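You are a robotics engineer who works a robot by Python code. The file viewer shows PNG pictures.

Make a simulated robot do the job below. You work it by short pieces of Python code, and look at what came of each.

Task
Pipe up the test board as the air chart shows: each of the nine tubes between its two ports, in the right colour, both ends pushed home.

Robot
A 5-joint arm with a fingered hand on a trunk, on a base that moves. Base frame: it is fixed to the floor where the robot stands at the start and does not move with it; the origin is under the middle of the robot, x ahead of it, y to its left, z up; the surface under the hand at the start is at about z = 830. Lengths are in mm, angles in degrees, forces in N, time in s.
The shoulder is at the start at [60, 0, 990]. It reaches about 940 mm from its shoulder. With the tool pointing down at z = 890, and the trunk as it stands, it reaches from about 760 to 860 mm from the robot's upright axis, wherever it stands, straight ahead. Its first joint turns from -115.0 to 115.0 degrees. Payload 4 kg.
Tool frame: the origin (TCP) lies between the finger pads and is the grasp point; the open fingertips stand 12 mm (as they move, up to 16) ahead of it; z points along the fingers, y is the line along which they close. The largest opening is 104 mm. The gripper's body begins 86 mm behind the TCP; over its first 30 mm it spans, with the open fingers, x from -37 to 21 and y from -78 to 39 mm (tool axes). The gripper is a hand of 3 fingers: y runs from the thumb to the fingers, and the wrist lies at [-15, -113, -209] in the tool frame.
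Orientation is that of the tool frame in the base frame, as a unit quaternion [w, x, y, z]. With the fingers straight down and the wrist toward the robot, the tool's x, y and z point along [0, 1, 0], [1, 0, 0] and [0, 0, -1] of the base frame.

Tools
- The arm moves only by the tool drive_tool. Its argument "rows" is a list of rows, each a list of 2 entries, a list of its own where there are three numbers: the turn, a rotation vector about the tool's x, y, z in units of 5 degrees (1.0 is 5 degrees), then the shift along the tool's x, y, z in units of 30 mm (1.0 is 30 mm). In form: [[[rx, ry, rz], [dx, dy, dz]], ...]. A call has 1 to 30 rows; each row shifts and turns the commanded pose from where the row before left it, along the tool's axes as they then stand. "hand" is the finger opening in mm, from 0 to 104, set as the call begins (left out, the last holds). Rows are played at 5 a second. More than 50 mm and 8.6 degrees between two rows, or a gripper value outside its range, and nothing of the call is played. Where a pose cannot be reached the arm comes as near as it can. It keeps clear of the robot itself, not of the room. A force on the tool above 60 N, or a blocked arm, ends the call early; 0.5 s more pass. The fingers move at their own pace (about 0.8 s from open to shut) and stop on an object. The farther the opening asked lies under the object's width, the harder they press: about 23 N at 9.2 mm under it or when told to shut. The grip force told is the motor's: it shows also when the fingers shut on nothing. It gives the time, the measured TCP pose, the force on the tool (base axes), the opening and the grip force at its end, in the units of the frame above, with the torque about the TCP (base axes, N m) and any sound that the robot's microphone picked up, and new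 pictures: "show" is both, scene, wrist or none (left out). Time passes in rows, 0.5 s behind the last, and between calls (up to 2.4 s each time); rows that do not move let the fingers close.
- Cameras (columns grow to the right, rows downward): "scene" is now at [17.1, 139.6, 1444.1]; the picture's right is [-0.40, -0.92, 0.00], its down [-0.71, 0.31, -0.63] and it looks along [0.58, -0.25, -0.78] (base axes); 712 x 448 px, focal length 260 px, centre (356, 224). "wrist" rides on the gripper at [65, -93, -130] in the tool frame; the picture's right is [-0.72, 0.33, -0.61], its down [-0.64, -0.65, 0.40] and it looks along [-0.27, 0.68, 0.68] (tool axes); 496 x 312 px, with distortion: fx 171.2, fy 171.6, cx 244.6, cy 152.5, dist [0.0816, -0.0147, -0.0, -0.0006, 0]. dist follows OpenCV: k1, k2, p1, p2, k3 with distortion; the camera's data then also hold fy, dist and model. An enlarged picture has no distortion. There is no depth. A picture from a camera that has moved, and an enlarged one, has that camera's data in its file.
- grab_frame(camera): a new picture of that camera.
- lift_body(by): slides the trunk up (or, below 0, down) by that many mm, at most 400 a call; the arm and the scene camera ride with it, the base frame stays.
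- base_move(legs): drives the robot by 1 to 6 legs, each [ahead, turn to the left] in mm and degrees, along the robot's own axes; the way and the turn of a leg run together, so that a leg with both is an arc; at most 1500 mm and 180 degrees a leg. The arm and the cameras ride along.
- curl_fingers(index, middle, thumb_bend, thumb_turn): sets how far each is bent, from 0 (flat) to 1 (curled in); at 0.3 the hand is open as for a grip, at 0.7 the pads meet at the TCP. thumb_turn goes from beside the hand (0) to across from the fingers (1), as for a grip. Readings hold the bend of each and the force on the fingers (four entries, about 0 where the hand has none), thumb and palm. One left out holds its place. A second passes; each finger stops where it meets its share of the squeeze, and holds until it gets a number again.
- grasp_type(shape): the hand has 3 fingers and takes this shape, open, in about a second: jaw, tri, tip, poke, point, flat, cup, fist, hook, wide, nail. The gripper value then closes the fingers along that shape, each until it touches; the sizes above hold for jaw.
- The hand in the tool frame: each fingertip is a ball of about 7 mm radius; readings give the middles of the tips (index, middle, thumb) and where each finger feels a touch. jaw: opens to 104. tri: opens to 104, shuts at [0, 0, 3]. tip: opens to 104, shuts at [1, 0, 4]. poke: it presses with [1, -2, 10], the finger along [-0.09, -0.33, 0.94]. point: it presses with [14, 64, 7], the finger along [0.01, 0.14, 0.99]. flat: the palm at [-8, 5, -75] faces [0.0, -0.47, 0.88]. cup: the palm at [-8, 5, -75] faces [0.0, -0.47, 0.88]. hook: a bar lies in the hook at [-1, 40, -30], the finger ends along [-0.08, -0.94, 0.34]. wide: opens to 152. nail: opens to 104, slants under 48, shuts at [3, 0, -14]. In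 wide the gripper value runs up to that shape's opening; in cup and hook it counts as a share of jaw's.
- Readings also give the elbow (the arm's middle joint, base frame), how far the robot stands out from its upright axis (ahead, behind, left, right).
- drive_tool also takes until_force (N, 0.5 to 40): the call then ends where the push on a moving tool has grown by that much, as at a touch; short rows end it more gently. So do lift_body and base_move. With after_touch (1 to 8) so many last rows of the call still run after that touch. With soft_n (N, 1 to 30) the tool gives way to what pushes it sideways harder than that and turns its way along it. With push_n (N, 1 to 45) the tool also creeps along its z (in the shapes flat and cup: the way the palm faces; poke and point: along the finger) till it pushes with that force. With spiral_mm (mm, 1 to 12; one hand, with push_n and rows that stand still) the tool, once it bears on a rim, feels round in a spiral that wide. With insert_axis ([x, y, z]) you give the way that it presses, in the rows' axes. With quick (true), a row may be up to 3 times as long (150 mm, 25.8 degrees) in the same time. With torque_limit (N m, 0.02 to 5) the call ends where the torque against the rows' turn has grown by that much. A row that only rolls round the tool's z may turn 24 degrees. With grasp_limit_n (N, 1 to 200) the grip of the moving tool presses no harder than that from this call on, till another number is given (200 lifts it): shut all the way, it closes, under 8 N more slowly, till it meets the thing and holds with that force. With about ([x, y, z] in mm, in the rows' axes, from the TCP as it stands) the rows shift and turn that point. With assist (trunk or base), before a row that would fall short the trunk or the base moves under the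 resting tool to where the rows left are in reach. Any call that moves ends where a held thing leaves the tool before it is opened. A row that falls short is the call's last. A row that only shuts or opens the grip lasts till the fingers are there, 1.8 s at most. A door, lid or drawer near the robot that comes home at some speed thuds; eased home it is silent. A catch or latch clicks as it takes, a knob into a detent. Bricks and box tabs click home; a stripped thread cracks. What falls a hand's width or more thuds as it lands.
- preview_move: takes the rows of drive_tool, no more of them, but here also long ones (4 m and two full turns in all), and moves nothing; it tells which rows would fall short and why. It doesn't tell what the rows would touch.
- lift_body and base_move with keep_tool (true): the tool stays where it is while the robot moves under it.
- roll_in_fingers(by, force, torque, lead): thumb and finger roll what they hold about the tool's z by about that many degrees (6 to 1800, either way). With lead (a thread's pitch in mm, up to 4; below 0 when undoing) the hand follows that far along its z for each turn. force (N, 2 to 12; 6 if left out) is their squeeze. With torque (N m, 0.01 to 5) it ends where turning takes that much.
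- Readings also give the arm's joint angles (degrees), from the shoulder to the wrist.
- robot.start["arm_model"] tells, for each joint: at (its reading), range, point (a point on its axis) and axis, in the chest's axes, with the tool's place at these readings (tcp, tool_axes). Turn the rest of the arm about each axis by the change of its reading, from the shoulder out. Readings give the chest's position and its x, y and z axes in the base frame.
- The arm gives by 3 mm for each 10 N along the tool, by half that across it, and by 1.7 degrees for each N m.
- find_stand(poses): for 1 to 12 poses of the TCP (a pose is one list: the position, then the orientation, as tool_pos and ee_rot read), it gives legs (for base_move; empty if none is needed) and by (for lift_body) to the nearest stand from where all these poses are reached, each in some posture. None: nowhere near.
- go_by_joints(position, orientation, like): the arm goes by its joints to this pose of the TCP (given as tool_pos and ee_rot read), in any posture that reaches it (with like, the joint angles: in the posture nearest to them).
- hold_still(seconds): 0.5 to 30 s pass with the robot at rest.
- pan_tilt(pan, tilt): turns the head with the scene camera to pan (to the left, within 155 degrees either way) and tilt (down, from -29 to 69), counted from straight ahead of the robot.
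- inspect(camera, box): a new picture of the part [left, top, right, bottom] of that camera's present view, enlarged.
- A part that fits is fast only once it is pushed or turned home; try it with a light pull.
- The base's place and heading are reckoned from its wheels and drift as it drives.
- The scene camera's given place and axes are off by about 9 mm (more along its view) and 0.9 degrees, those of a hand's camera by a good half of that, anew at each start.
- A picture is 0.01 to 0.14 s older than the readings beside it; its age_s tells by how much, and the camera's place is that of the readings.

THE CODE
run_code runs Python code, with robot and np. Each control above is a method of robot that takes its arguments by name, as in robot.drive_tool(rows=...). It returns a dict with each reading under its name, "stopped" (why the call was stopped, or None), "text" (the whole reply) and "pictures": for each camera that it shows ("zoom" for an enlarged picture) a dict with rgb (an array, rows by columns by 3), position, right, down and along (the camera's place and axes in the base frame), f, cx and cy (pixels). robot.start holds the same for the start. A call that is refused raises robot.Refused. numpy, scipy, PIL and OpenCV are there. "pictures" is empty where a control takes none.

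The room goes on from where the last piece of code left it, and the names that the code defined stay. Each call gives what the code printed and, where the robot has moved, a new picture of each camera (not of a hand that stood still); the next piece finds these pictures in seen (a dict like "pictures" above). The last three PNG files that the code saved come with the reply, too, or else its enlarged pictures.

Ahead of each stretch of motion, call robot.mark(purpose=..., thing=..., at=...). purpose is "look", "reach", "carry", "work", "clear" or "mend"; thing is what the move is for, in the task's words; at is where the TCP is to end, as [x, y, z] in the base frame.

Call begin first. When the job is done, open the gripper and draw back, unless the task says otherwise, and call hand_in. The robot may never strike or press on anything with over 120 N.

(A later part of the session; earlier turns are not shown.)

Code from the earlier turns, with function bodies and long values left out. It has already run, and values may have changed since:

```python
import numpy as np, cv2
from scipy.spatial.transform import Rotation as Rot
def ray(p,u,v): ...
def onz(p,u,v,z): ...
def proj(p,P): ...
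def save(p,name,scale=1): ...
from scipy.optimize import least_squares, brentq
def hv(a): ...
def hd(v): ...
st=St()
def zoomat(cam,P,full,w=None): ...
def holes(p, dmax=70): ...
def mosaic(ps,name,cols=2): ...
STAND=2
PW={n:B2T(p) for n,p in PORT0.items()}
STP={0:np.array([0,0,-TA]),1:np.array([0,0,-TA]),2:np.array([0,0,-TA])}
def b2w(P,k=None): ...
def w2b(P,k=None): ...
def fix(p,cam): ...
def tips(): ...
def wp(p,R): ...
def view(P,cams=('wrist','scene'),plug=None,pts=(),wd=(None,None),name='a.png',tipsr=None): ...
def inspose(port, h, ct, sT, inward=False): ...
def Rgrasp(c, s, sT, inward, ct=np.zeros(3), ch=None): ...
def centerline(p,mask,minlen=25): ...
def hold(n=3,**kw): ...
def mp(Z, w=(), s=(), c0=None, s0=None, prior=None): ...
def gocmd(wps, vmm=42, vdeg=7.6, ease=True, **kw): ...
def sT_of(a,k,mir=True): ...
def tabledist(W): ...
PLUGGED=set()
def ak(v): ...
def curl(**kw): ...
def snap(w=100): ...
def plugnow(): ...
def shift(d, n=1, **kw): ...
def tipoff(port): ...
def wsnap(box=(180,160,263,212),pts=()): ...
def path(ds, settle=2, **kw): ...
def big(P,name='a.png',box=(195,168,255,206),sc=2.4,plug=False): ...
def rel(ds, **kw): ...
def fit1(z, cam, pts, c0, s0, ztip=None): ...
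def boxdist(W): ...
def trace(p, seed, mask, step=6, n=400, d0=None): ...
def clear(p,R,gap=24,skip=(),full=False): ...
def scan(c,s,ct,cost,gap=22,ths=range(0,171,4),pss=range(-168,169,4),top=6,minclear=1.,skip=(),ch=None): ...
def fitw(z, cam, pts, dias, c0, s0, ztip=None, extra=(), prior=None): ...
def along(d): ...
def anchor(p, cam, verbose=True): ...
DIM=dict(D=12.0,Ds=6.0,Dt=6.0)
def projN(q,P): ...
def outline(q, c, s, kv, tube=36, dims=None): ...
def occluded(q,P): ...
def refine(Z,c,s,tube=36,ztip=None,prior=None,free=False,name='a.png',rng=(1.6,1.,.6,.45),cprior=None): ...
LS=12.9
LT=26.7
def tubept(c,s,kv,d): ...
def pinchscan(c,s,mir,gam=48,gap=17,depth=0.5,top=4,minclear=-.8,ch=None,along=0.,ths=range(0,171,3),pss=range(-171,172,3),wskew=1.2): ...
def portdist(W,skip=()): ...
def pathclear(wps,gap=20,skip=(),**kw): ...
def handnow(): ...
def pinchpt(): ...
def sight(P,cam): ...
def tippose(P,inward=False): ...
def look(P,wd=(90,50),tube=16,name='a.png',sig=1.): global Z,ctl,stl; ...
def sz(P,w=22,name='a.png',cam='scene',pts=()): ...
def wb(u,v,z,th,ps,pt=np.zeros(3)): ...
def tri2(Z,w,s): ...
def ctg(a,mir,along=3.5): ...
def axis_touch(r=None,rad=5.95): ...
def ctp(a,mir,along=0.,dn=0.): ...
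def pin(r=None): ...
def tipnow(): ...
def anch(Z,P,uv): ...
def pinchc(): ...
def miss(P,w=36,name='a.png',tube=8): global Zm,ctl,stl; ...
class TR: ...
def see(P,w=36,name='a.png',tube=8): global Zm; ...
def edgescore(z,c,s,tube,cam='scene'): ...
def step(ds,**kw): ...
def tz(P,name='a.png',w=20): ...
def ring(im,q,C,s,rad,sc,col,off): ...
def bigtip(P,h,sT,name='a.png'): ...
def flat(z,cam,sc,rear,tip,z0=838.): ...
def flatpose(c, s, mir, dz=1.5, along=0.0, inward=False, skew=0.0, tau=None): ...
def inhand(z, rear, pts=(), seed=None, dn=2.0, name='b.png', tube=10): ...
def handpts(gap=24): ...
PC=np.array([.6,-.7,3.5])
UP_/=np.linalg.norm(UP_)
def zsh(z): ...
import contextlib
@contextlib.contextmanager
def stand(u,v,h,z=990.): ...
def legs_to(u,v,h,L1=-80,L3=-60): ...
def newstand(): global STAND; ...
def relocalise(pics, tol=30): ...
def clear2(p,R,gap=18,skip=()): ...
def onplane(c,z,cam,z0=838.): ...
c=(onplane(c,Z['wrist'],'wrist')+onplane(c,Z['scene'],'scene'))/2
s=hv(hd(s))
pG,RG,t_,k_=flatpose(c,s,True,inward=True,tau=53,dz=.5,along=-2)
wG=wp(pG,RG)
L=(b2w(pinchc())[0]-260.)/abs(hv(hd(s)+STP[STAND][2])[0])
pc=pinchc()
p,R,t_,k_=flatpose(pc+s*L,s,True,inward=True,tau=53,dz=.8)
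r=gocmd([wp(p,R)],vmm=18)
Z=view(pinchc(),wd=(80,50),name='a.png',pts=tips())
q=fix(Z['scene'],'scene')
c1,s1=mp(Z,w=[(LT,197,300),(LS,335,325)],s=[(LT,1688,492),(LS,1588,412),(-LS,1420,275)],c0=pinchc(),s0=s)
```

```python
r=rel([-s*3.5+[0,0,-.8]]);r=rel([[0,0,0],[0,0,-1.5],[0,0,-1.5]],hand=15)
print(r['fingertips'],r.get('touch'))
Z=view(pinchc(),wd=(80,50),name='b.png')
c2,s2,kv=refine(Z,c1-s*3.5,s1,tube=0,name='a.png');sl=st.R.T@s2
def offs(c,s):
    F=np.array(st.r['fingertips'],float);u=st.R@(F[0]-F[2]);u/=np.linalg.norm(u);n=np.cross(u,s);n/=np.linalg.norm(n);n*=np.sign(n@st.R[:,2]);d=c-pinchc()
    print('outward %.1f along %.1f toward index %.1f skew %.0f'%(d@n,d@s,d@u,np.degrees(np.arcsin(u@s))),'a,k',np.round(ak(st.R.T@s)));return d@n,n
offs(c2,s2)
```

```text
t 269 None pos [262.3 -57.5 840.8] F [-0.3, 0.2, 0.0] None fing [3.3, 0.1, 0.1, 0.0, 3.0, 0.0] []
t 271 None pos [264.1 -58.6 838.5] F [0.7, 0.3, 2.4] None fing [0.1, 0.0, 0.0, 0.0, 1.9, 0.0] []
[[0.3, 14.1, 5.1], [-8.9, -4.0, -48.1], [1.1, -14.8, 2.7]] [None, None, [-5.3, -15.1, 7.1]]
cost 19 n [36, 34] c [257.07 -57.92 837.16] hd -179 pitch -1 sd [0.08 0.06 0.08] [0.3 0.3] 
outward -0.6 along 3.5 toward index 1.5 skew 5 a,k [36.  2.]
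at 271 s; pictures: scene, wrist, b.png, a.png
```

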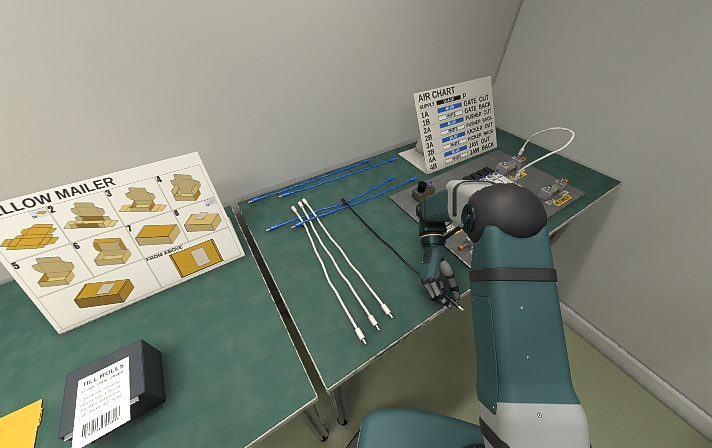

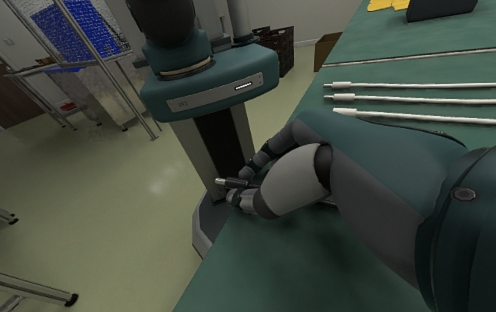

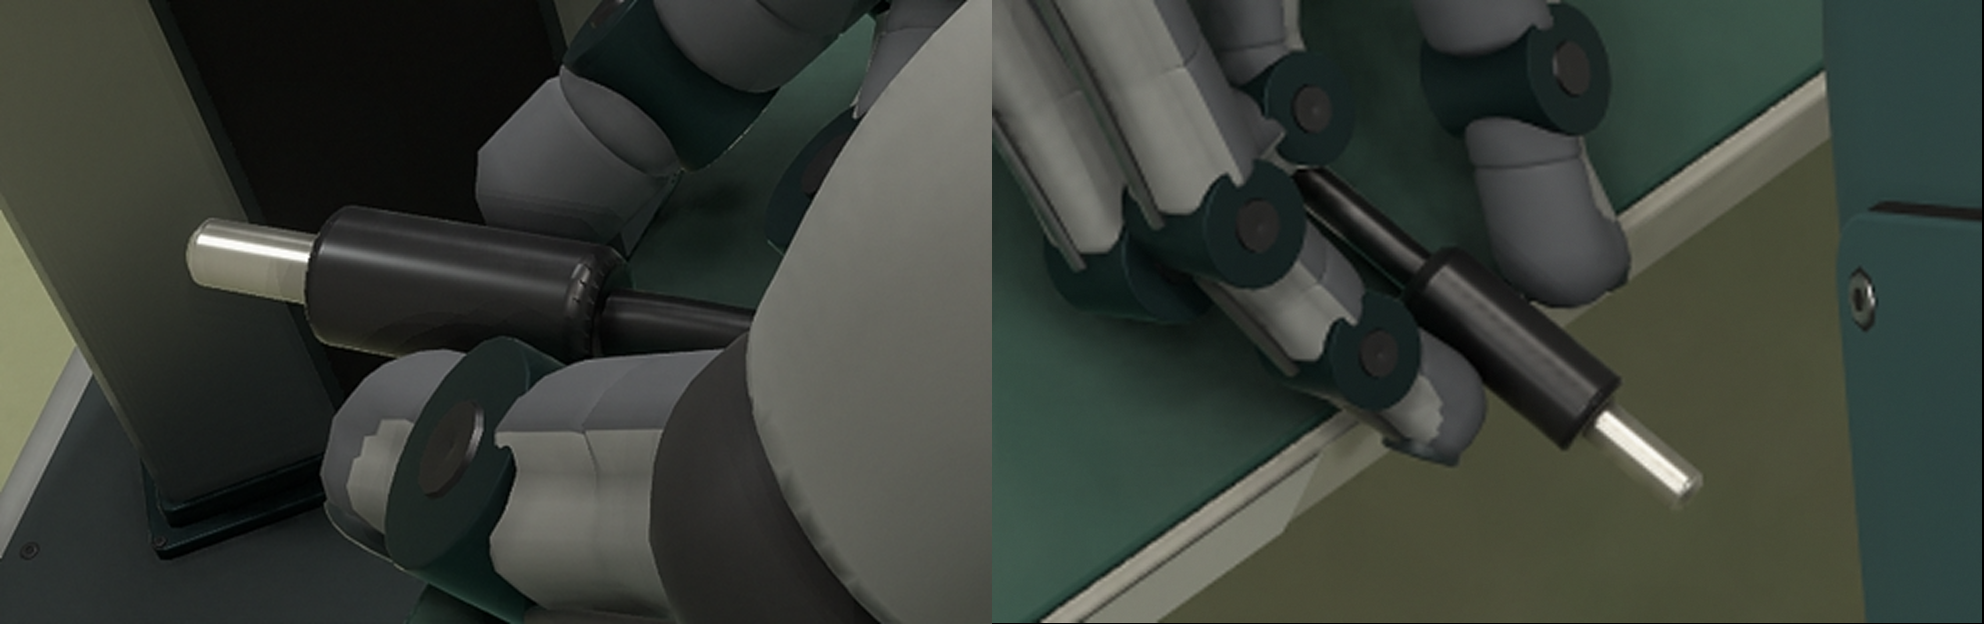

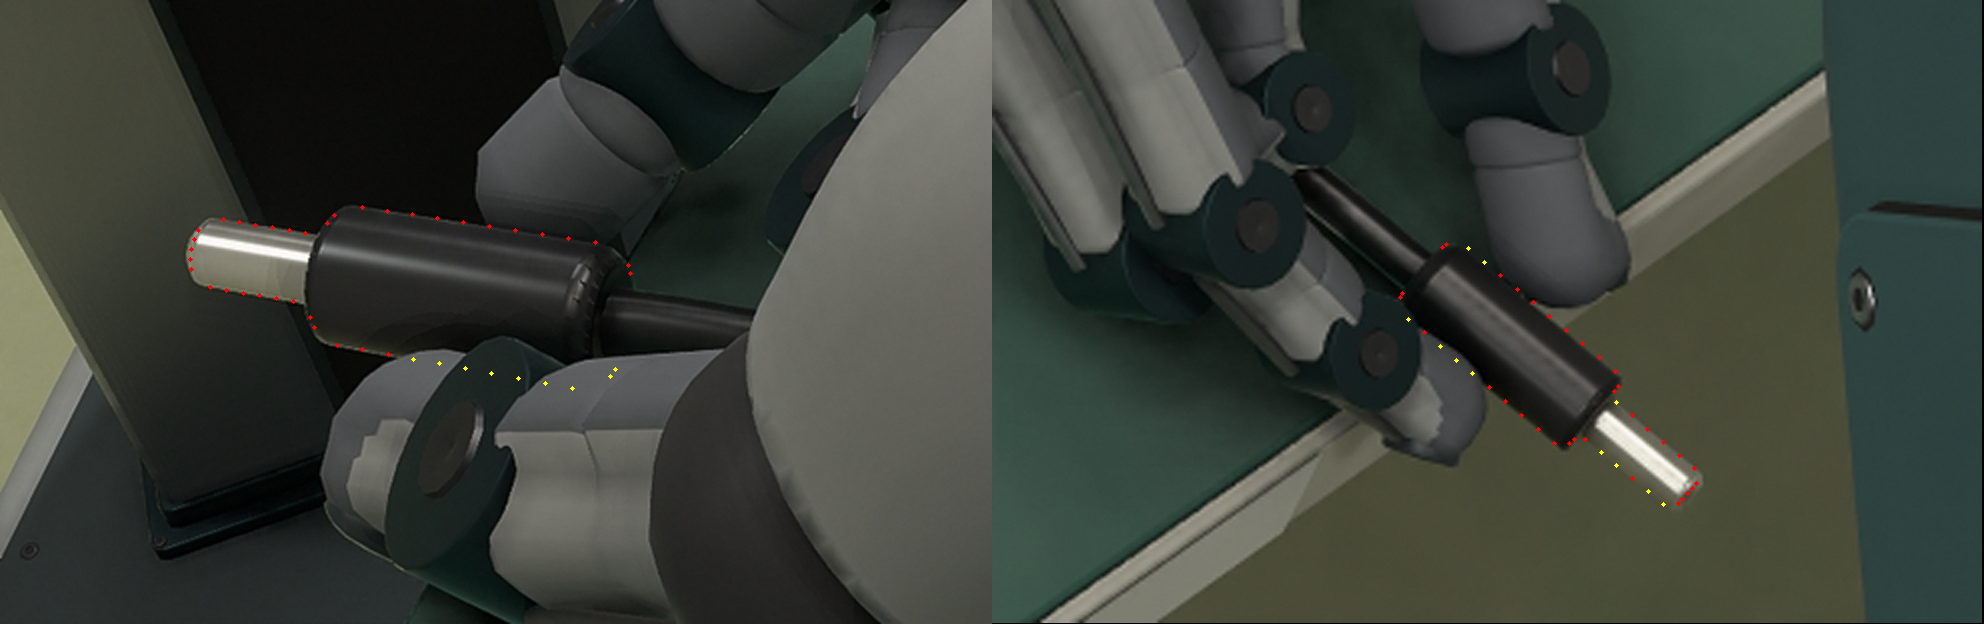

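```python
r=hold(2,hand=0,grasp_limit_n=11);pin()
stl=st.R.T@s2;ctl=PC+3.5*stl
PJ=w2b(PW['P']);pI,RI=inspose('P',16,ctl,stl);wI=wp(pI,RI);print(wI,clear2(pI-[0,0,29],RI,8,skip=('P',)))
st.cmd=None
W=[np.r_[st.p+[-3,0,40],146,-112],wb(300,-110,985,110,-92),wb(410,-260,1000,68,-66),np.r_[pI+[-12,14,32],wI[3]+3,wI[4]],wI]
P=pathclear(W,gap=8);print([round((p+R@(ctl+LT*stl))[2]) for p,R in P])
```

```text
t 272 None gap 8.2 grip 5.5 [4.6, 0.0, 0.1, 0.0, 5.9, 0.1] [[0.8, 8.4, 4.7], [-9.1, -2.6, -52.5], [0.6, -12.7, 3.5]] [[1.7, 4.1, 4.2], None, [-0.3, -8.4, 4.1]] [-0.32, -0.3, 1.9]
t 272.3 F 4.6 5.9 tips [0.8 8.4 4.7] [  0.6 -12.7   3.5] dist 21.1 axis pt [ 0.7  -2.16  4.21] bias [ 0.   -0.01  0.12]
[ 477.39 -433.88  925.75   41.78  -51.67] (11.1, 24.2, [2.0, 29.0, -15.0])
n 20 all ok True qmin [ -12.   21.    0.   61.    0.   22. -113.] qmax [  0.  48.   0.  92.   0. 105. -52.]
[20.3, 54.6, 80.2, 100.8, 117.0, 128.9, 135.5, 127.7, 120.4, 111.5, 100.4, 95.9, 99.0, 110.9, 105.5, 94.6, 92.2, 64.8, 37.1, 25.6]
[858, 892, 917, 937, 953, 964, 970, 971, 972, 973, 973, 973, 972, 971, 967, 959, 947, 929, 906, 892]
at 272 s; pictures: scene, wrist
```

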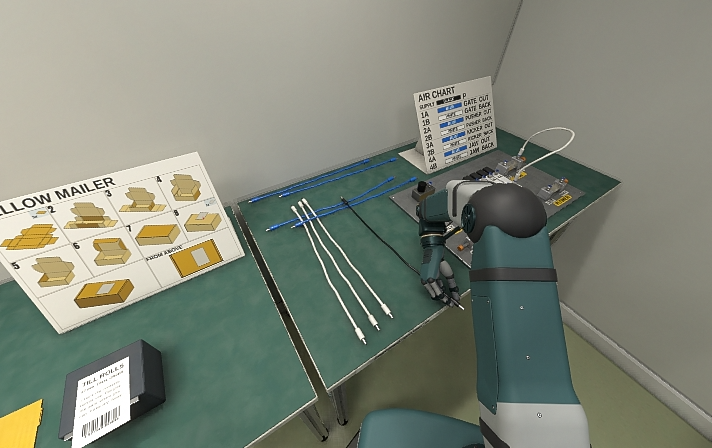

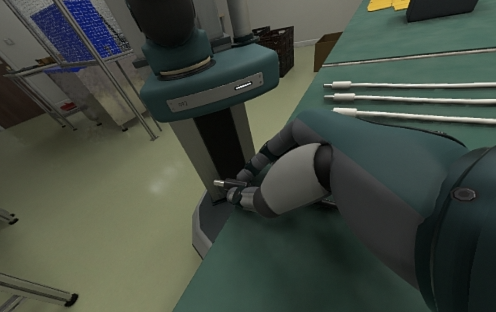

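```python
robot.mark(purpose='carry',thing='black tube to P',at=pI.tolist())
r=gocmd(W,hand=0,grasp_limit_n=12);pin()
if not r['stopped']: Z=view(PJ+[0,0,18],wd=(120,60),name='a.png',plug=plugnow(),pts=[PJ])
```

```text
t 277 stop None pos [ 473.6 -433.   925.7] err [-3.79  0.88 -0.05] rot err 0.3 F [0.6, 0.5, -1.1] gap 8.3 grip 5.3
t 276.8 F 5.9 6.2 tips [0.8 8.4 4.7] [  1.8 -13.3   3. ] dist 21.8 axis pt [ 2.76 -1.25  2.32] bias [ 1.43  0.31 -1.66]
at 277 s; pictures: scene, wrist, a.png
```

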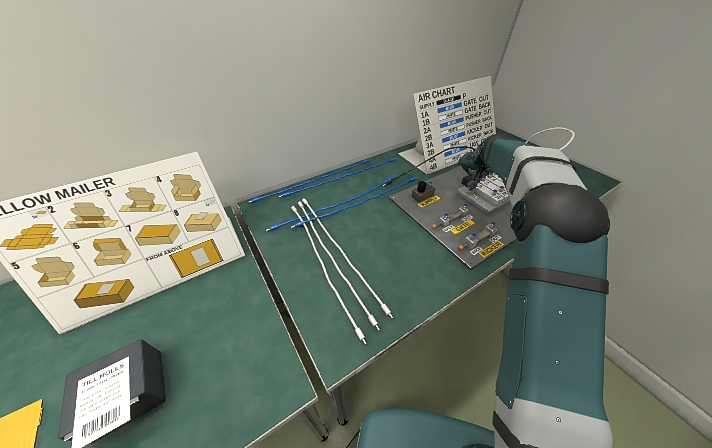

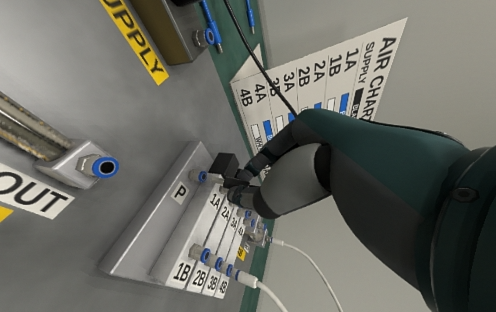

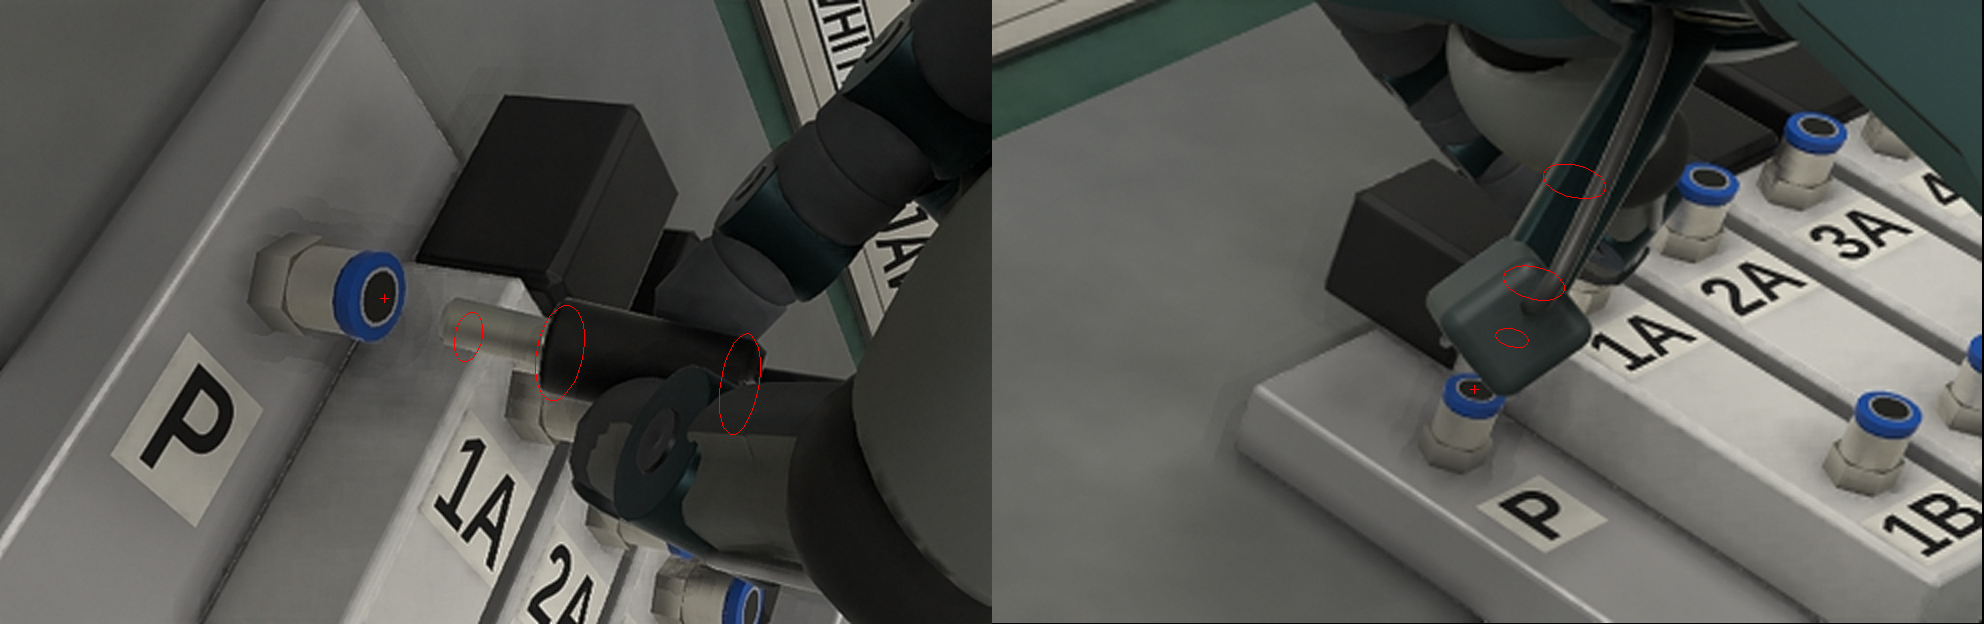

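```python
def occluded(q,P): return np.zeros(len(P),bool) if OCC is None else OCC(q,P)
try: _occ0
except NameError: _occ0=None
```

```text
at 277 s; pictures: none, as the robot has not moved
```

```python
def occluded(q,P):
    F=np.array(st.r['fingertips'],float);H=handpts(max(F[0,1]-F[2,1]-14,0));H=H.copy();H[:,1]+=np.where(H[:,2]>-40,(F[0,1]+F[2,1])/2,0);H=H[:-2] if np.linalg.norm(q['position']-st.p)<260 else H
    C=st.p+H[:,:3]@st.R.T;o=np.array(q['position']);keep=np.linalg.norm(C-o,axis=1)>H[:,3]+25;C=C[keep];rad=H[keep,3]+.6
    D=P-o;L=np.linalg.norm(D,axis=1);D=D/L[:,None];t=D@(C-o).T;d2=((C-o)**2).sum(1)[None]-t*t
    return ((d2<rad**2)&(t-np.sqrt(np.maximum(rad**2-d2,0))<L[:,None]-1)&(t>0)).any(1)
print(DIM)
print(holes(Z['wrist']),holes(seen['wrist']))
```

```text
{'D': 11.9, 'Ds': 6.0, 'Dt': 5.7}
[(189.2577921549479, 148.0507609049479, 31.35731252034505)] [(106.5886739095052, 167.05780029296875, 16.009058634440105), (210.38374837239584, 35.85543568929037, 8.851664861043295)]
at 277 s; pictures: none, as the robot has not moved
```

```python
def wanchor(pics,tol=7,verbose=True):
    # rigid correction (of the world, as the hand camera sees it); returns f(board point)->point in the hand's present frame
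    M=[]
    for p in pics:
        q=fix(p,'wrist')
        for u,v,a in holes(p):
            o,d=ray(q,u,v);n=min([n for n in PW if n not in PLUGGED],key=lambda n:np.linalg.norm(np.cross(w2b(PW[n])-o,d)))
            if np.linalg.norm(np.cross(w2b(PW[n])-o,d))<tol: M.append((n,o,d,max(.12,.22*np.linalg.norm(w2b(PW[n])-o)/q['f'])))
    c0=st.p.copy()
    def T(x,P): return c0+Rot.from_rotvec(np.radians(x[3:])).apply(P-c0)+x[:3]
    def f(x): return np.concatenate([np.cross(T(x,w2b(PW[n]))-o,d)/sg for n,o,d,sg in M]+[x[:3]/2.5,x[3:]/.35])
    so=least_squares(f,np.zeros(6),loss='soft_l1');x=so.x;sd=np.sqrt(np.diag(np.linalg.inv(so.jac.T@so.jac)))
    if verbose: print('anchor',[(n,round(float(np.linalg.norm(np.cross(T(x,w2b(PW[n]))-o,d))),2)) for n,o,d,sg in M],x,'sd',sd[:3])
    return lambda n:T(x,w2b(PW[n]))
def wfit(z,dn=0.,tube=0,name='a.png',seeds=((0,0),(2,0),(-2,0),(0,2),(0,-2))):
    # plug from the hand camera alone; the axis passes through the pinch
    import io
    global ctl,stl
    c0,s0=plugnow();q=fix(z,'wrist');pc=pinchc();F=np.array(st.r['fingertips'],float);u=st.R@UP_;n=np.cross(u,s0);n/=np.linalg.norm(n);n*=np.sign(n@st.R[:,2]);pc=pc+dn*n
    best=None
    for dx,dy in seeds:
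        dd=dx*np.array(q['right'])+dy*np.array(q['down']);s1=s0+dd/26*.6;s1/=np.linalg.norm(s1)
        with contextlib.redirect_stdout(io.StringIO()): c,s,kv=refine({'wrist':z},c0+dd*.4+s0*(dd@s0)*.6,s1,tube=tube,prior=pc,name=None,rng=(1.3,.8,.45))
        sc=edgescore(z,c,s,tube,'wrist')
        if best is None or sc>best[0]: best=(sc,c,s)
    c,s,kv=refine({'wrist':z},best[1],best[2],tube=tube,prior=pc,name=name,rng=(.45,))
    ctl=st.R.T@(c-st.p);stl=st.R.T@s;offs(c,s);return c,s
def report(z,P,c,s):
    t=c+LT*s;o=fix(z,'wrist')['position'];d=(P-o)/np.linalg.norm(P-o);e=t-P
    print('tip-port',e,'tilt %.1f'%np.degrees(np.arccos(-s[2])),s,'ray',d);return e
TP=wanchor([Z['wrist'],seen['wrist']]);Pw=TP('P')
c,s=wfit(Z['wrist'],dn=-1.);e=report(Z['wrist'],Pw,c,s)
```

```text
anchor [('P', 0.03), ('GO', 0.05), ('SUP', 0.08)] [-0.11  1.44 -0.03 -0.15  0.2  -0.14] sd [0.18 0.27 0.32]
cost 8 n [34] c [ 471.98 -432.62  920.88] hd 98 pitch -74 sd [0.24 0.56 0.33] [1.5 2.5] 
outward -1.0 along 1.2 toward index 0.9 skew -3 a,k [50. -4.]
tip-port [-4.96  8.47 18.83] tilt 15.8 [-0.04  0.27 -0.96] ray [ 0.3  -0.74 -0.6 ]
at 277 s; pictures: a.png
```

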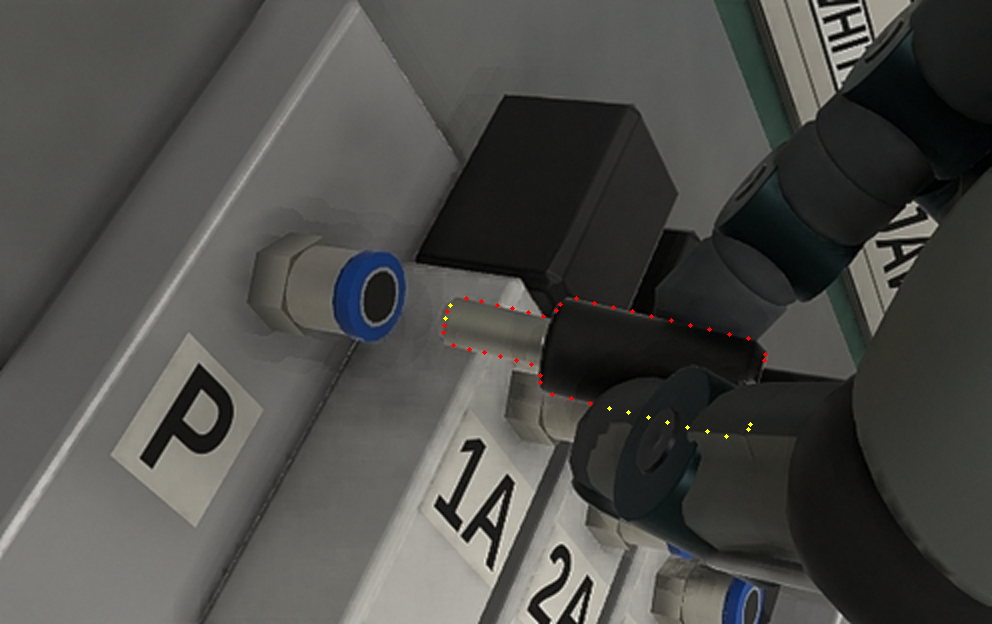

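```python
def family(z,c,s,angs=(-9,-4.5,0,4.5),name='a.png',box=None):
    q=fix(z,'wrist');o=np.array(q['position']);v=(c-o)/np.linalg.norm(c-o);ax=np.cross(s,v);ax/=np.linalg.norm(ax);ims=[];out=[]
    ctr=proj(q,c+8*s);x0,y0=int(ctr[0]-95),int(ctr[1]-38)
    for a in angs:
        s_=Rot.from_rotvec(ax*np.radians(-a)).apply(s);t=c+LT*s;dr=(t-o)/np.linalg.norm(t-o)
        # keep the tip on its ray and the axis through the same pinch point
        m=c+((pinchc()-c)@s)*s;A=np.c_[dr,-s_];l=np.linalg.lstsq(A,m-o,rcond=None)[0];t_=o+dr*l[0];c_=t_-LT*s_
        im=cv2.resize(z['rgb'],None,fx=5,fy=5,interpolation=cv2.INTER_CUBIC);im=(255*(im/255.)**.55).astype(np.uint8)
        e1=np.cross(s_,v);e1/=np.linalg.norm(e1);e2=np.cross(s_,e1)
        for tt,rr in ((LT-.5,3),(LS-.5,5.95),(-LS+1.3,5.95),(-LS,4.7)):
            for b in np.linspace(0,6.283,36):
                u=(proj(q,c_+tt*s_+rr*(np.cos(b)*e1+np.sin(b)*e2))+.5)*5;cv2.circle(im,(int(u[0]),int(u[1])),1,(255,0,0),-1)
        ims.append(im[y0*5:(y0+76)*5,x0*5:(x0+190)*5]);print(a,np.round(ak(st.R.T@s_)),'along %.1f'%((c_-pinchc())@s_),'tip',t_);out.append((c_,s_))
    mosaic(ims,name,2);return out
FM=family(Z['wrist'],c,s,angs=(-15,-10,-5,0))
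```

```text
-15 [38.  4.] along 4.9 tip [ 473.6  -432.12  890.37]
-10 [42.  1.] along 3.3 tip [ 472.65 -429.69  892.12]
-5 [46. -1.] along 2.1 tip [ 471.79 -427.48  893.71]
0 [50. -4.] along 1.2 tip [ 470.99 -425.44  895.19]
at 277 s; pictures: a.png
```

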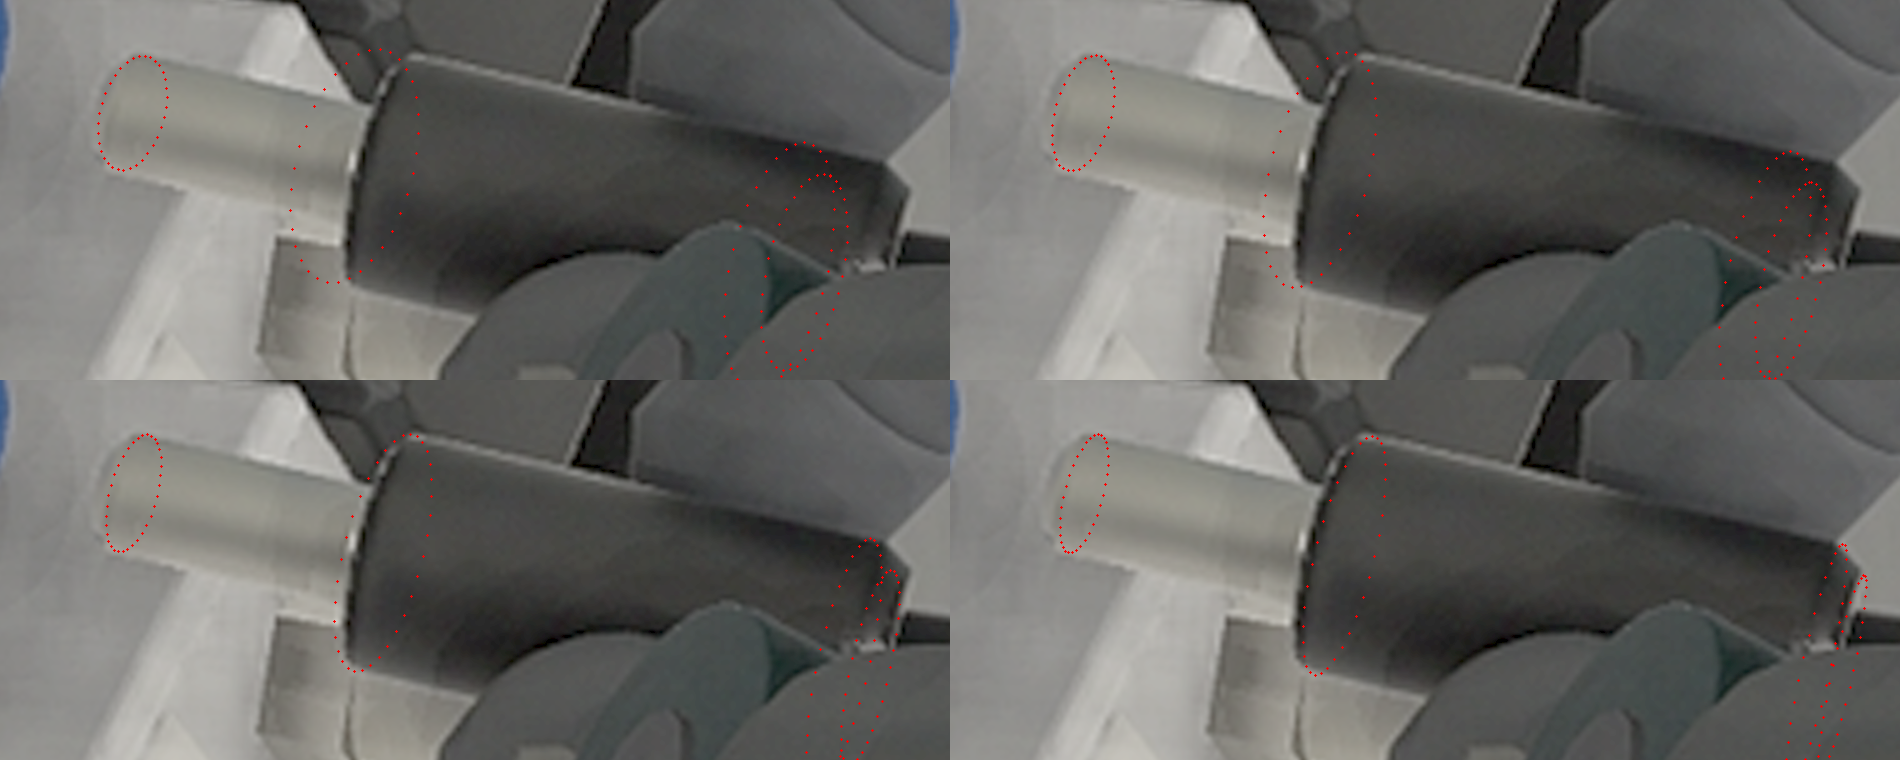

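```python
c=FM[2][0]*.4+FM[3][0]*.6;s=FM[2][1]*.4+FM[3][1]*.6;s/=np.linalg.norm(s);ctl=st.R.T@(c-st.p);stl=st.R.T@s
def cmdoff():
    return (st.cmd[0]-st.p) if st.cmd is not None else np.zeros(3)
print('cmd-meas',cmdoff())
pI,RI=tippose(Pw+[0,0,4.]);wI=wp(pI,RI);print(wI,clear2(pI-[0,0,17],RI,8,skip=('P',)))
def wlook(port,w=83,dn=-1.,name='a.png',fit=True):
    global Zw,Pw,FW
    FW=robot.grab_frame(camera='wrist')['pictures']['wrist'];P0=w2b(PW[port])
    Zw=zoomat('wrist',(tipnow()*.5+plugnow()[0]*.5),fix(FW,'wrist'),w);TP=wanchor([Zw,FW]);Pw=TP(port)
    if not fit: save(Zw,name,2);return
    c,s=wfit(Zw,dn=dn,name=name);return report(Zw,Pw,c,s)
r=gocmd([wI],vmm=10,vdeg=6);pin();e=wlook('P')
```

```text
cmd-meas [ 3.79 -0.88  0.05]
[ 477.34 -432.93  912.24   29.66  -59.68] (10.8, 27.9, [2.0, 29.0, -15.0])
t 279 stop None pos [ 475.4 -433.2  911.1] err [-1.94 -0.27 -1.14] rot err 0.2 F [-0.1, 0.6, -0.1] gap 7.6 grip 5.3
t 279.0 F 4.7 4.7 tips [0.8 8.4 4.7] [  1.8 -13.3   3. ] dist 21.8 axis pt [ 1.53 -1.61  4.2 ] bias [ 0.25 -0.03  0.2 ]
anchor [('GO', 0.0)] [ 0.04  0.54 -0.58 -0.01 -0.01 -0.01] sd [1.09 1.81 1.64]
cost 9 n [34] c [ 473.78 -432.75  905.89] hd 102 pitch -84 sd [0.41 0.82 0.29] [1.1 1.3] 
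outward -2.1 along 1.7 toward index 0.3 skew -5 a,k [54. -5.]
tip-port [-3.05  4.43  3.51] tilt 5.5 [-0.02  0.09 -1.  ] ray [ 0.4  -0.84 -0.36]
at 279 s; pictures: scene, wrist, a.png
```

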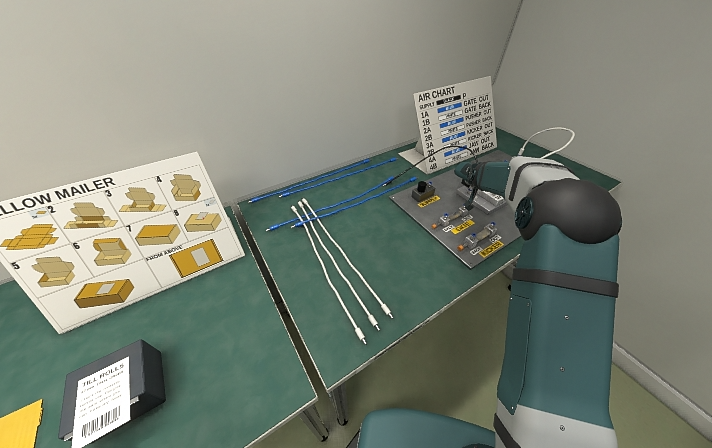

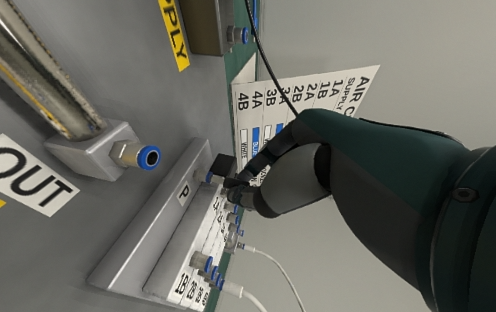

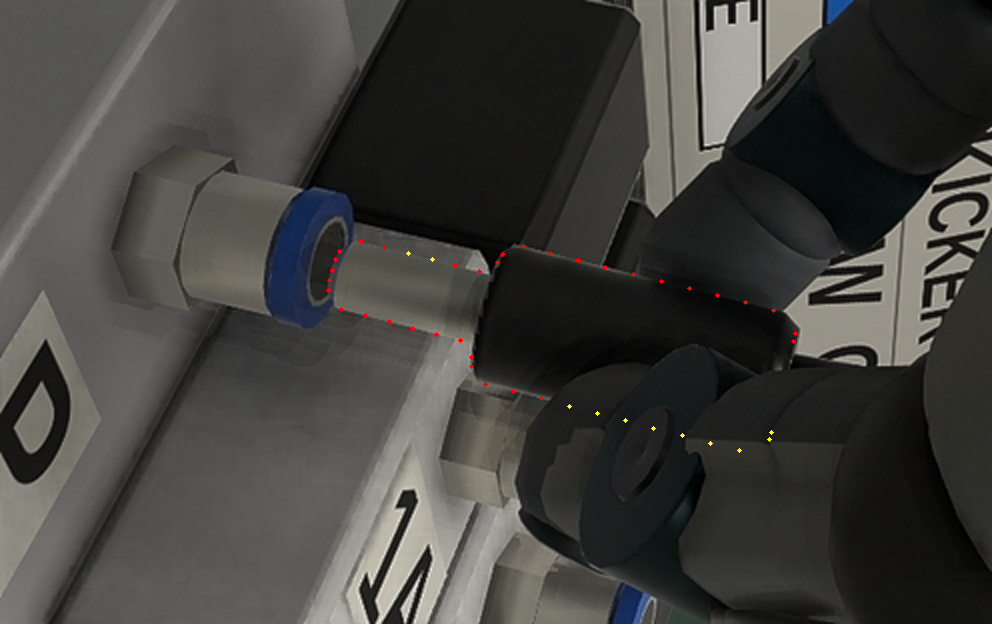

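```python
def wanchor(pics,tol=7,verbose=True,man=()):
    M=[]
    for p in pics:
        q=fix(p,'wrist')
        for u,v,a in holes(p):
            o,d=ray(q,u,v);n=min([n for n in PW if n not in PLUGGED],key=lambda n:np.linalg.norm(np.cross(w2b(PW[n])-o,d)))
            if np.linalg.norm(np.cross(w2b(PW[n])-o,d))<tol: M.append((n,o,d,max(.12,.22*np.linalg.norm(w2b(PW[n])-o)/q['f'])))
    for n,p,u,v in man: q=fix(p,'wrist');o,d=ray(q,u,v);M.append((n,o,d,max(.15,.5*np.linalg.norm(w2b(PW[n])-o)/q['f'])))
    c0=st.p.copy()
    def T(x,P): return c0+Rot.from_rotvec(np.radians(x[3:])).apply(P-c0)+x[:3]
    def f(x): return np.concatenate([np.cross(T(x,w2b(PW[n]))-o,d)/sg for n,o,d,sg in M]+[(x[:3]-WX)/2.,x[3:]/.35])
    so=least_squares(f,np.zeros(6),loss='soft_l1');x=so.x;sd=np.sqrt(np.diag(np.linalg.inv(so.jac.T@so.jac)))
    if verbose: print('anchor',[(n,round(float(np.linalg.norm(np.cross(T(x,w2b(PW[n]))-o,d))),2)) for n,o,d,sg in M],x,'sd',sd[:3])
    return lambda n:T(x,w2b(PW[n]))
WX=np.zeros(3)
TP=wanchor([Zw,FW],man=[('P',Zw,325/2,262/2),('SUP',FW,245.5,35.3)]);Pw=TP('P');c,s=plugnow();e=report(Zw,Pw,c,s)
def family(z,c,s,angs=(-9,-4.5,0,4.5),name='a.png',dn=0.):
    q=fix(z,'wrist');o=np.array(q['position']);v=(c-o)/np.linalg.norm(c-o);ax=np.cross(s,v);ax/=np.linalg.norm(ax);ims=[];out=[]
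    k=q['f']/708;sc=5/k;ctr=proj(q,c+8*s);x0,y0=int((ctr[0]-95*k)*sc),int((ctr[1]-38*k)*sc)
    for a in angs:
        s_=Rot.from_rotvec(ax*np.radians(-a)).apply(s);t=c+LT*s;dr=(t-o)/np.linalg.norm(t-o)
        m=c+((pinchc()-c)@s)*s;A=np.c_[dr,-s_];l=np.linalg.lstsq(A,m-o,rcond=None)[0];t_=o+dr*l[0];c_=t_-LT*s_
        im=cv2.resize(z['rgb'],None,fx=sc,fy=sc,interpolation=cv2.INTER_CUBIC);im=(255*(im/255.)**.55).astype(np.uint8)
        e1=np.cross(s_,v);e1/=np.linalg.norm(e1);e2=np.cross(s_,e1)
        for tt,rr in ((LT-.5,3),(LS-.5,5.95),(-LS+1.3,5.95),(-LS,4.7)):
            for b in np.linspace(0,6.283,36):
                u=(proj(q,c_+tt*s_+rr*(np.cos(b)*e1+np.sin(b)*e2))+.5)*sc;cv2.circle(im,(int(u[0]),int(u[1])),1,(255,0,0),-1)
        ims.append(im[max(y0,0):y0+380,max(x0,0):x0+950]);print(a,np.round(ak(st.R.T@s_)),'along %.1f'%((c_-pinchc())@s_),'tip-port',t_-Pw);out.append((c_,s_))
    mosaic(ims,name,2);return out
FM=family(Zw,c,s,angs=(-6,0))
```

```text
anchor [('GO', 0.02), ('P', 0.03), ('SUP', 0.39)] [ 0.    0.51 -0.53 -0.21  0.31 -0.14] sd [0.34 0.59 0.33]
tip-port [-2.82  4.59  3.46] tilt 5.5 [-0.02  0.09 -1.  ] ray [ 0.4  -0.84 -0.36]
-6 [49. -2.] along 2.6 tip-port [-1.55  1.89  2.35]
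0 [54. -5.] along 1.7 tip-port [-2.82  4.59  3.46]
at 279 s; pictures: a.png
```

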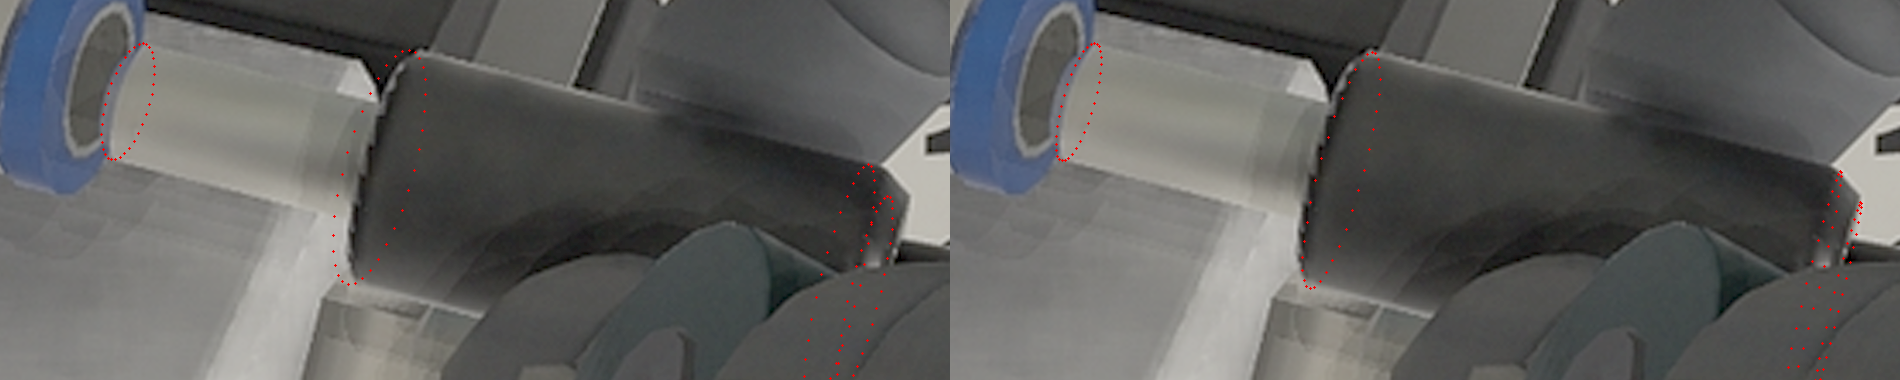

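```python
def wtip(port,h,name='a.png',P=None,s=None):
    # close look with the expected outlines of the hole and of a tip h above it
    global Zw,FW
    FW=robot.grab_frame(camera='wrist')['pictures']['wrist'];P=Pw if P is None else P;s=plugnow()[1] if s is None else s
    Zw=zoomat('wrist',P+[0,0,12],fix(FW,'wrist'),83);q=fix(Zw,'wrist');o=np.round(proj(q,P)).astype(int);sc=7
    x0,y0=max(o[0]-55,0),max(o[1]-44,0);a=cv2.resize(Zw['rgb'][y0:y0+89,x0:x0+130],None,fx=sc,fy=sc,interpolation=cv2.INTER_CUBIC);a=(255*(a/255.)**.7).astype(np.uint8)
    for i in range(0,130,10): cv2.line(a,(i*sc,0),(i*sc,8),(255,255,0),1)
    mosaic([a,cv2.resize(Zw['rgb'],None,fx=2,fy=2,interpolation=cv2.INTER_CUBIC)],name)
    wtip.off=np.array([x0,y0]);wtip.sc=sc;wtip.q=q
    J=np.array([proj(q,P+d)-proj(q,P) for d in np.eye(3)]).T*sc;wtip.J=J;print('px per mm: x',J[:,0],'y',J[:,1],'z',J[:,2])
def solve(hole,tip,h):
    J=wtip.J;e=np.linalg.solve(J[:,:2],np.array(tip,float)-hole-J[:,2]*h);print('tip-hole xy',e,'for h',h,'| per mm of h',-np.linalg.solve(J[:,:2],J[:,2]));return e
r=rel([[1.2,-1.7,-.3],[.9,-1.3,-.7]]);pin();wtip('P',1.9)
```

```text
t 281 None pos [ 478.4 -434.8  911.4] F [0.5, -0.2, 0.0] None fing [4.8, 0.1, 0.0, 0.0, 5.0, 0.0] []
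t 280.9 F 4.8 5.0 tips [ 0.5 10.3  4. ] [  0.8 -12.8   2.4] dist 23.2 axis pt [ 1.69 -1.67  4.84] bias [ 1.08 -0.23  1.67]
px per mm: x [ 15.81 -34.44] y [ -8.73 -19.97] z [37.08  8.74]
at 281 s; pictures: scene, wrist, a.png
```

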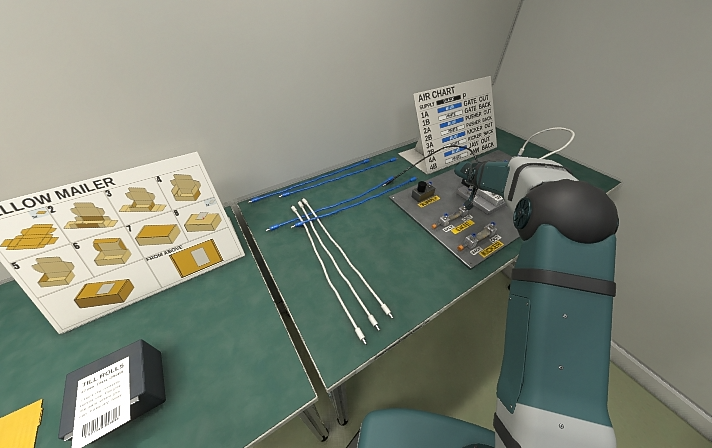

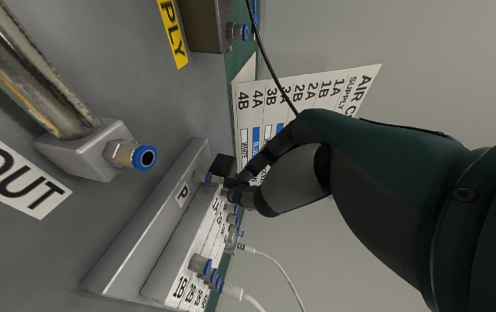

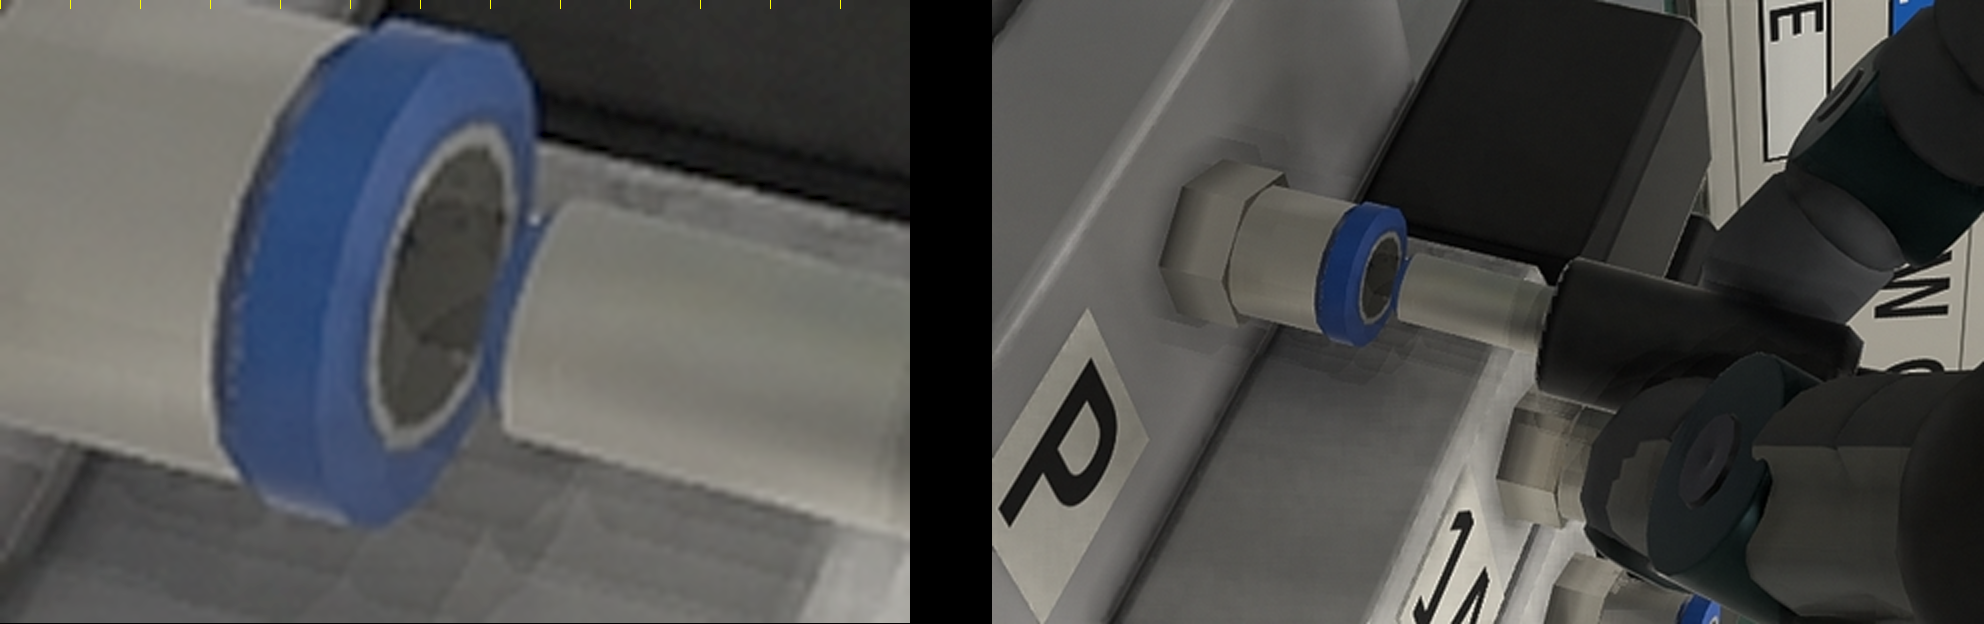

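```python
wtip('P',2.5)
print(tipnow(),plugnow())
e=solve((446,285),(540,317),2.5)
```

```text
px per mm: x [ 15.8  -34.45] y [ -8.7  -19.97] z [37.1   8.75]
[ 476.34 -431.75  879.62] (array([ 476.8 , -434.33,  906.19]), array([-0.02,  0.1 , -1.  ]))
tip-hole xy [-0.1  -0.33] for h 2.5 | per mm of h [-1.08  2.3 ]
at 283 s; pictures: a.png
```

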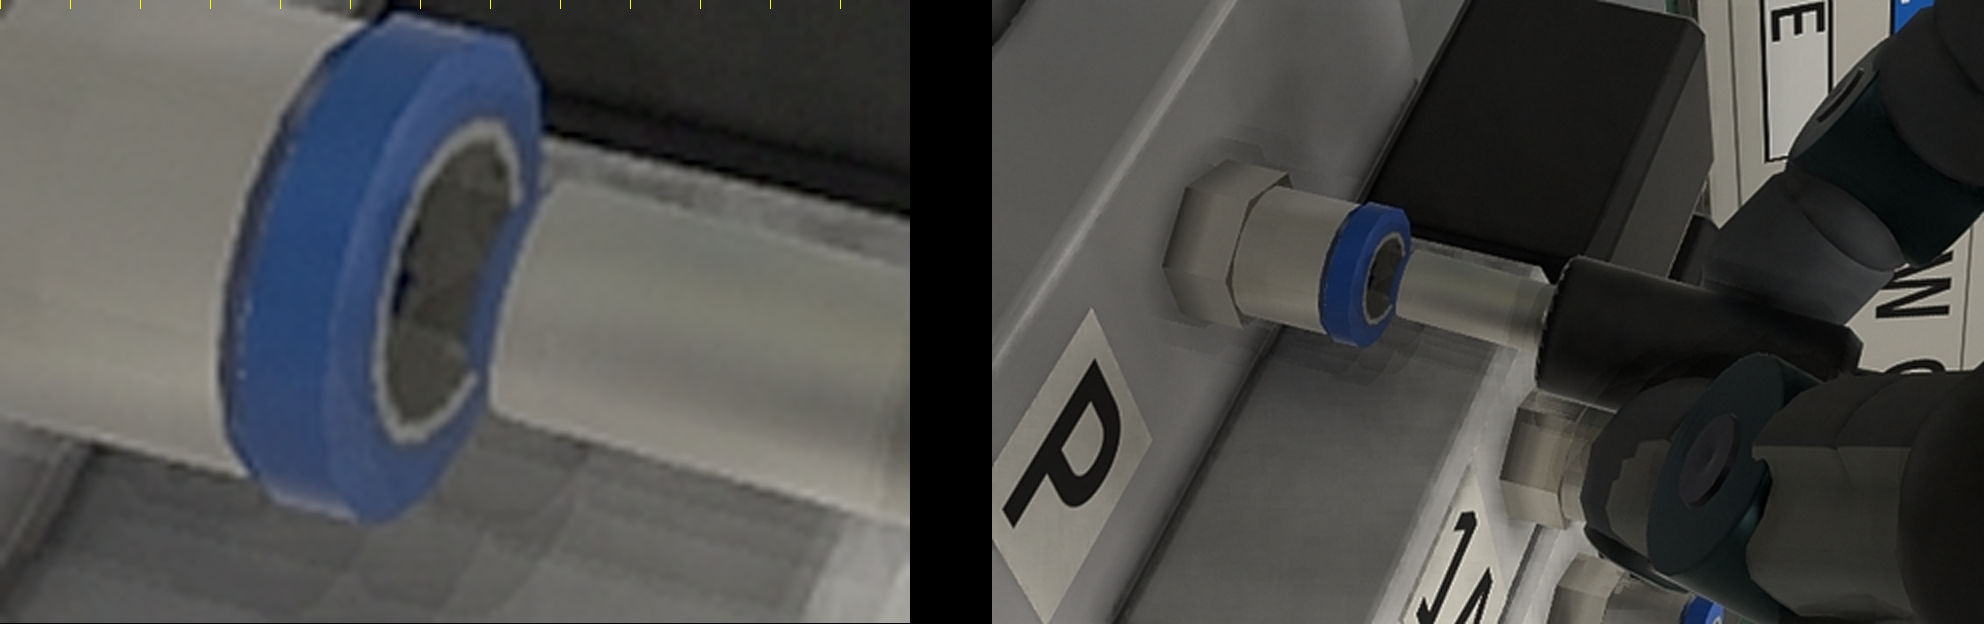

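```python
c,s=plugnow()
out=family(Zw,c,s,angs=(-9,-6,-3,0,3,6))
print(pinchc(),pinchc()-Pw, st.r['fingertips'], st.r.get('touch'))
```

```text
-9 [47. -0.] along 4.2 tip-port [ 2.33 -1.18  1.98]
-6 [49. -2.] along 3.6 tip-port [1.62 0.29 2.6 ]
-3 [52. -3.] along 3.1 tip-port [0.95 1.71 3.19]
0 [54. -5.] along 2.8 tip-port [0.29 3.08 3.76]
3 [57. -7.] along 2.5 tip-port [-0.34  4.41  4.32]
6 [59. -8.] along 2.3 tip-port [-0.97  5.72  4.86]
[ 477.01 -436.58  908.73] [ 0.97 -1.75 32.88] [[0.5, 10.3, 4.0], [-8.6, -2.3, -58.1], [0.8, -12.8, 2.4]] [[0.4, 4.8, 4.5], None, [1.9, -7.9, 3.5]]
at 283 s; pictures: a.png
```

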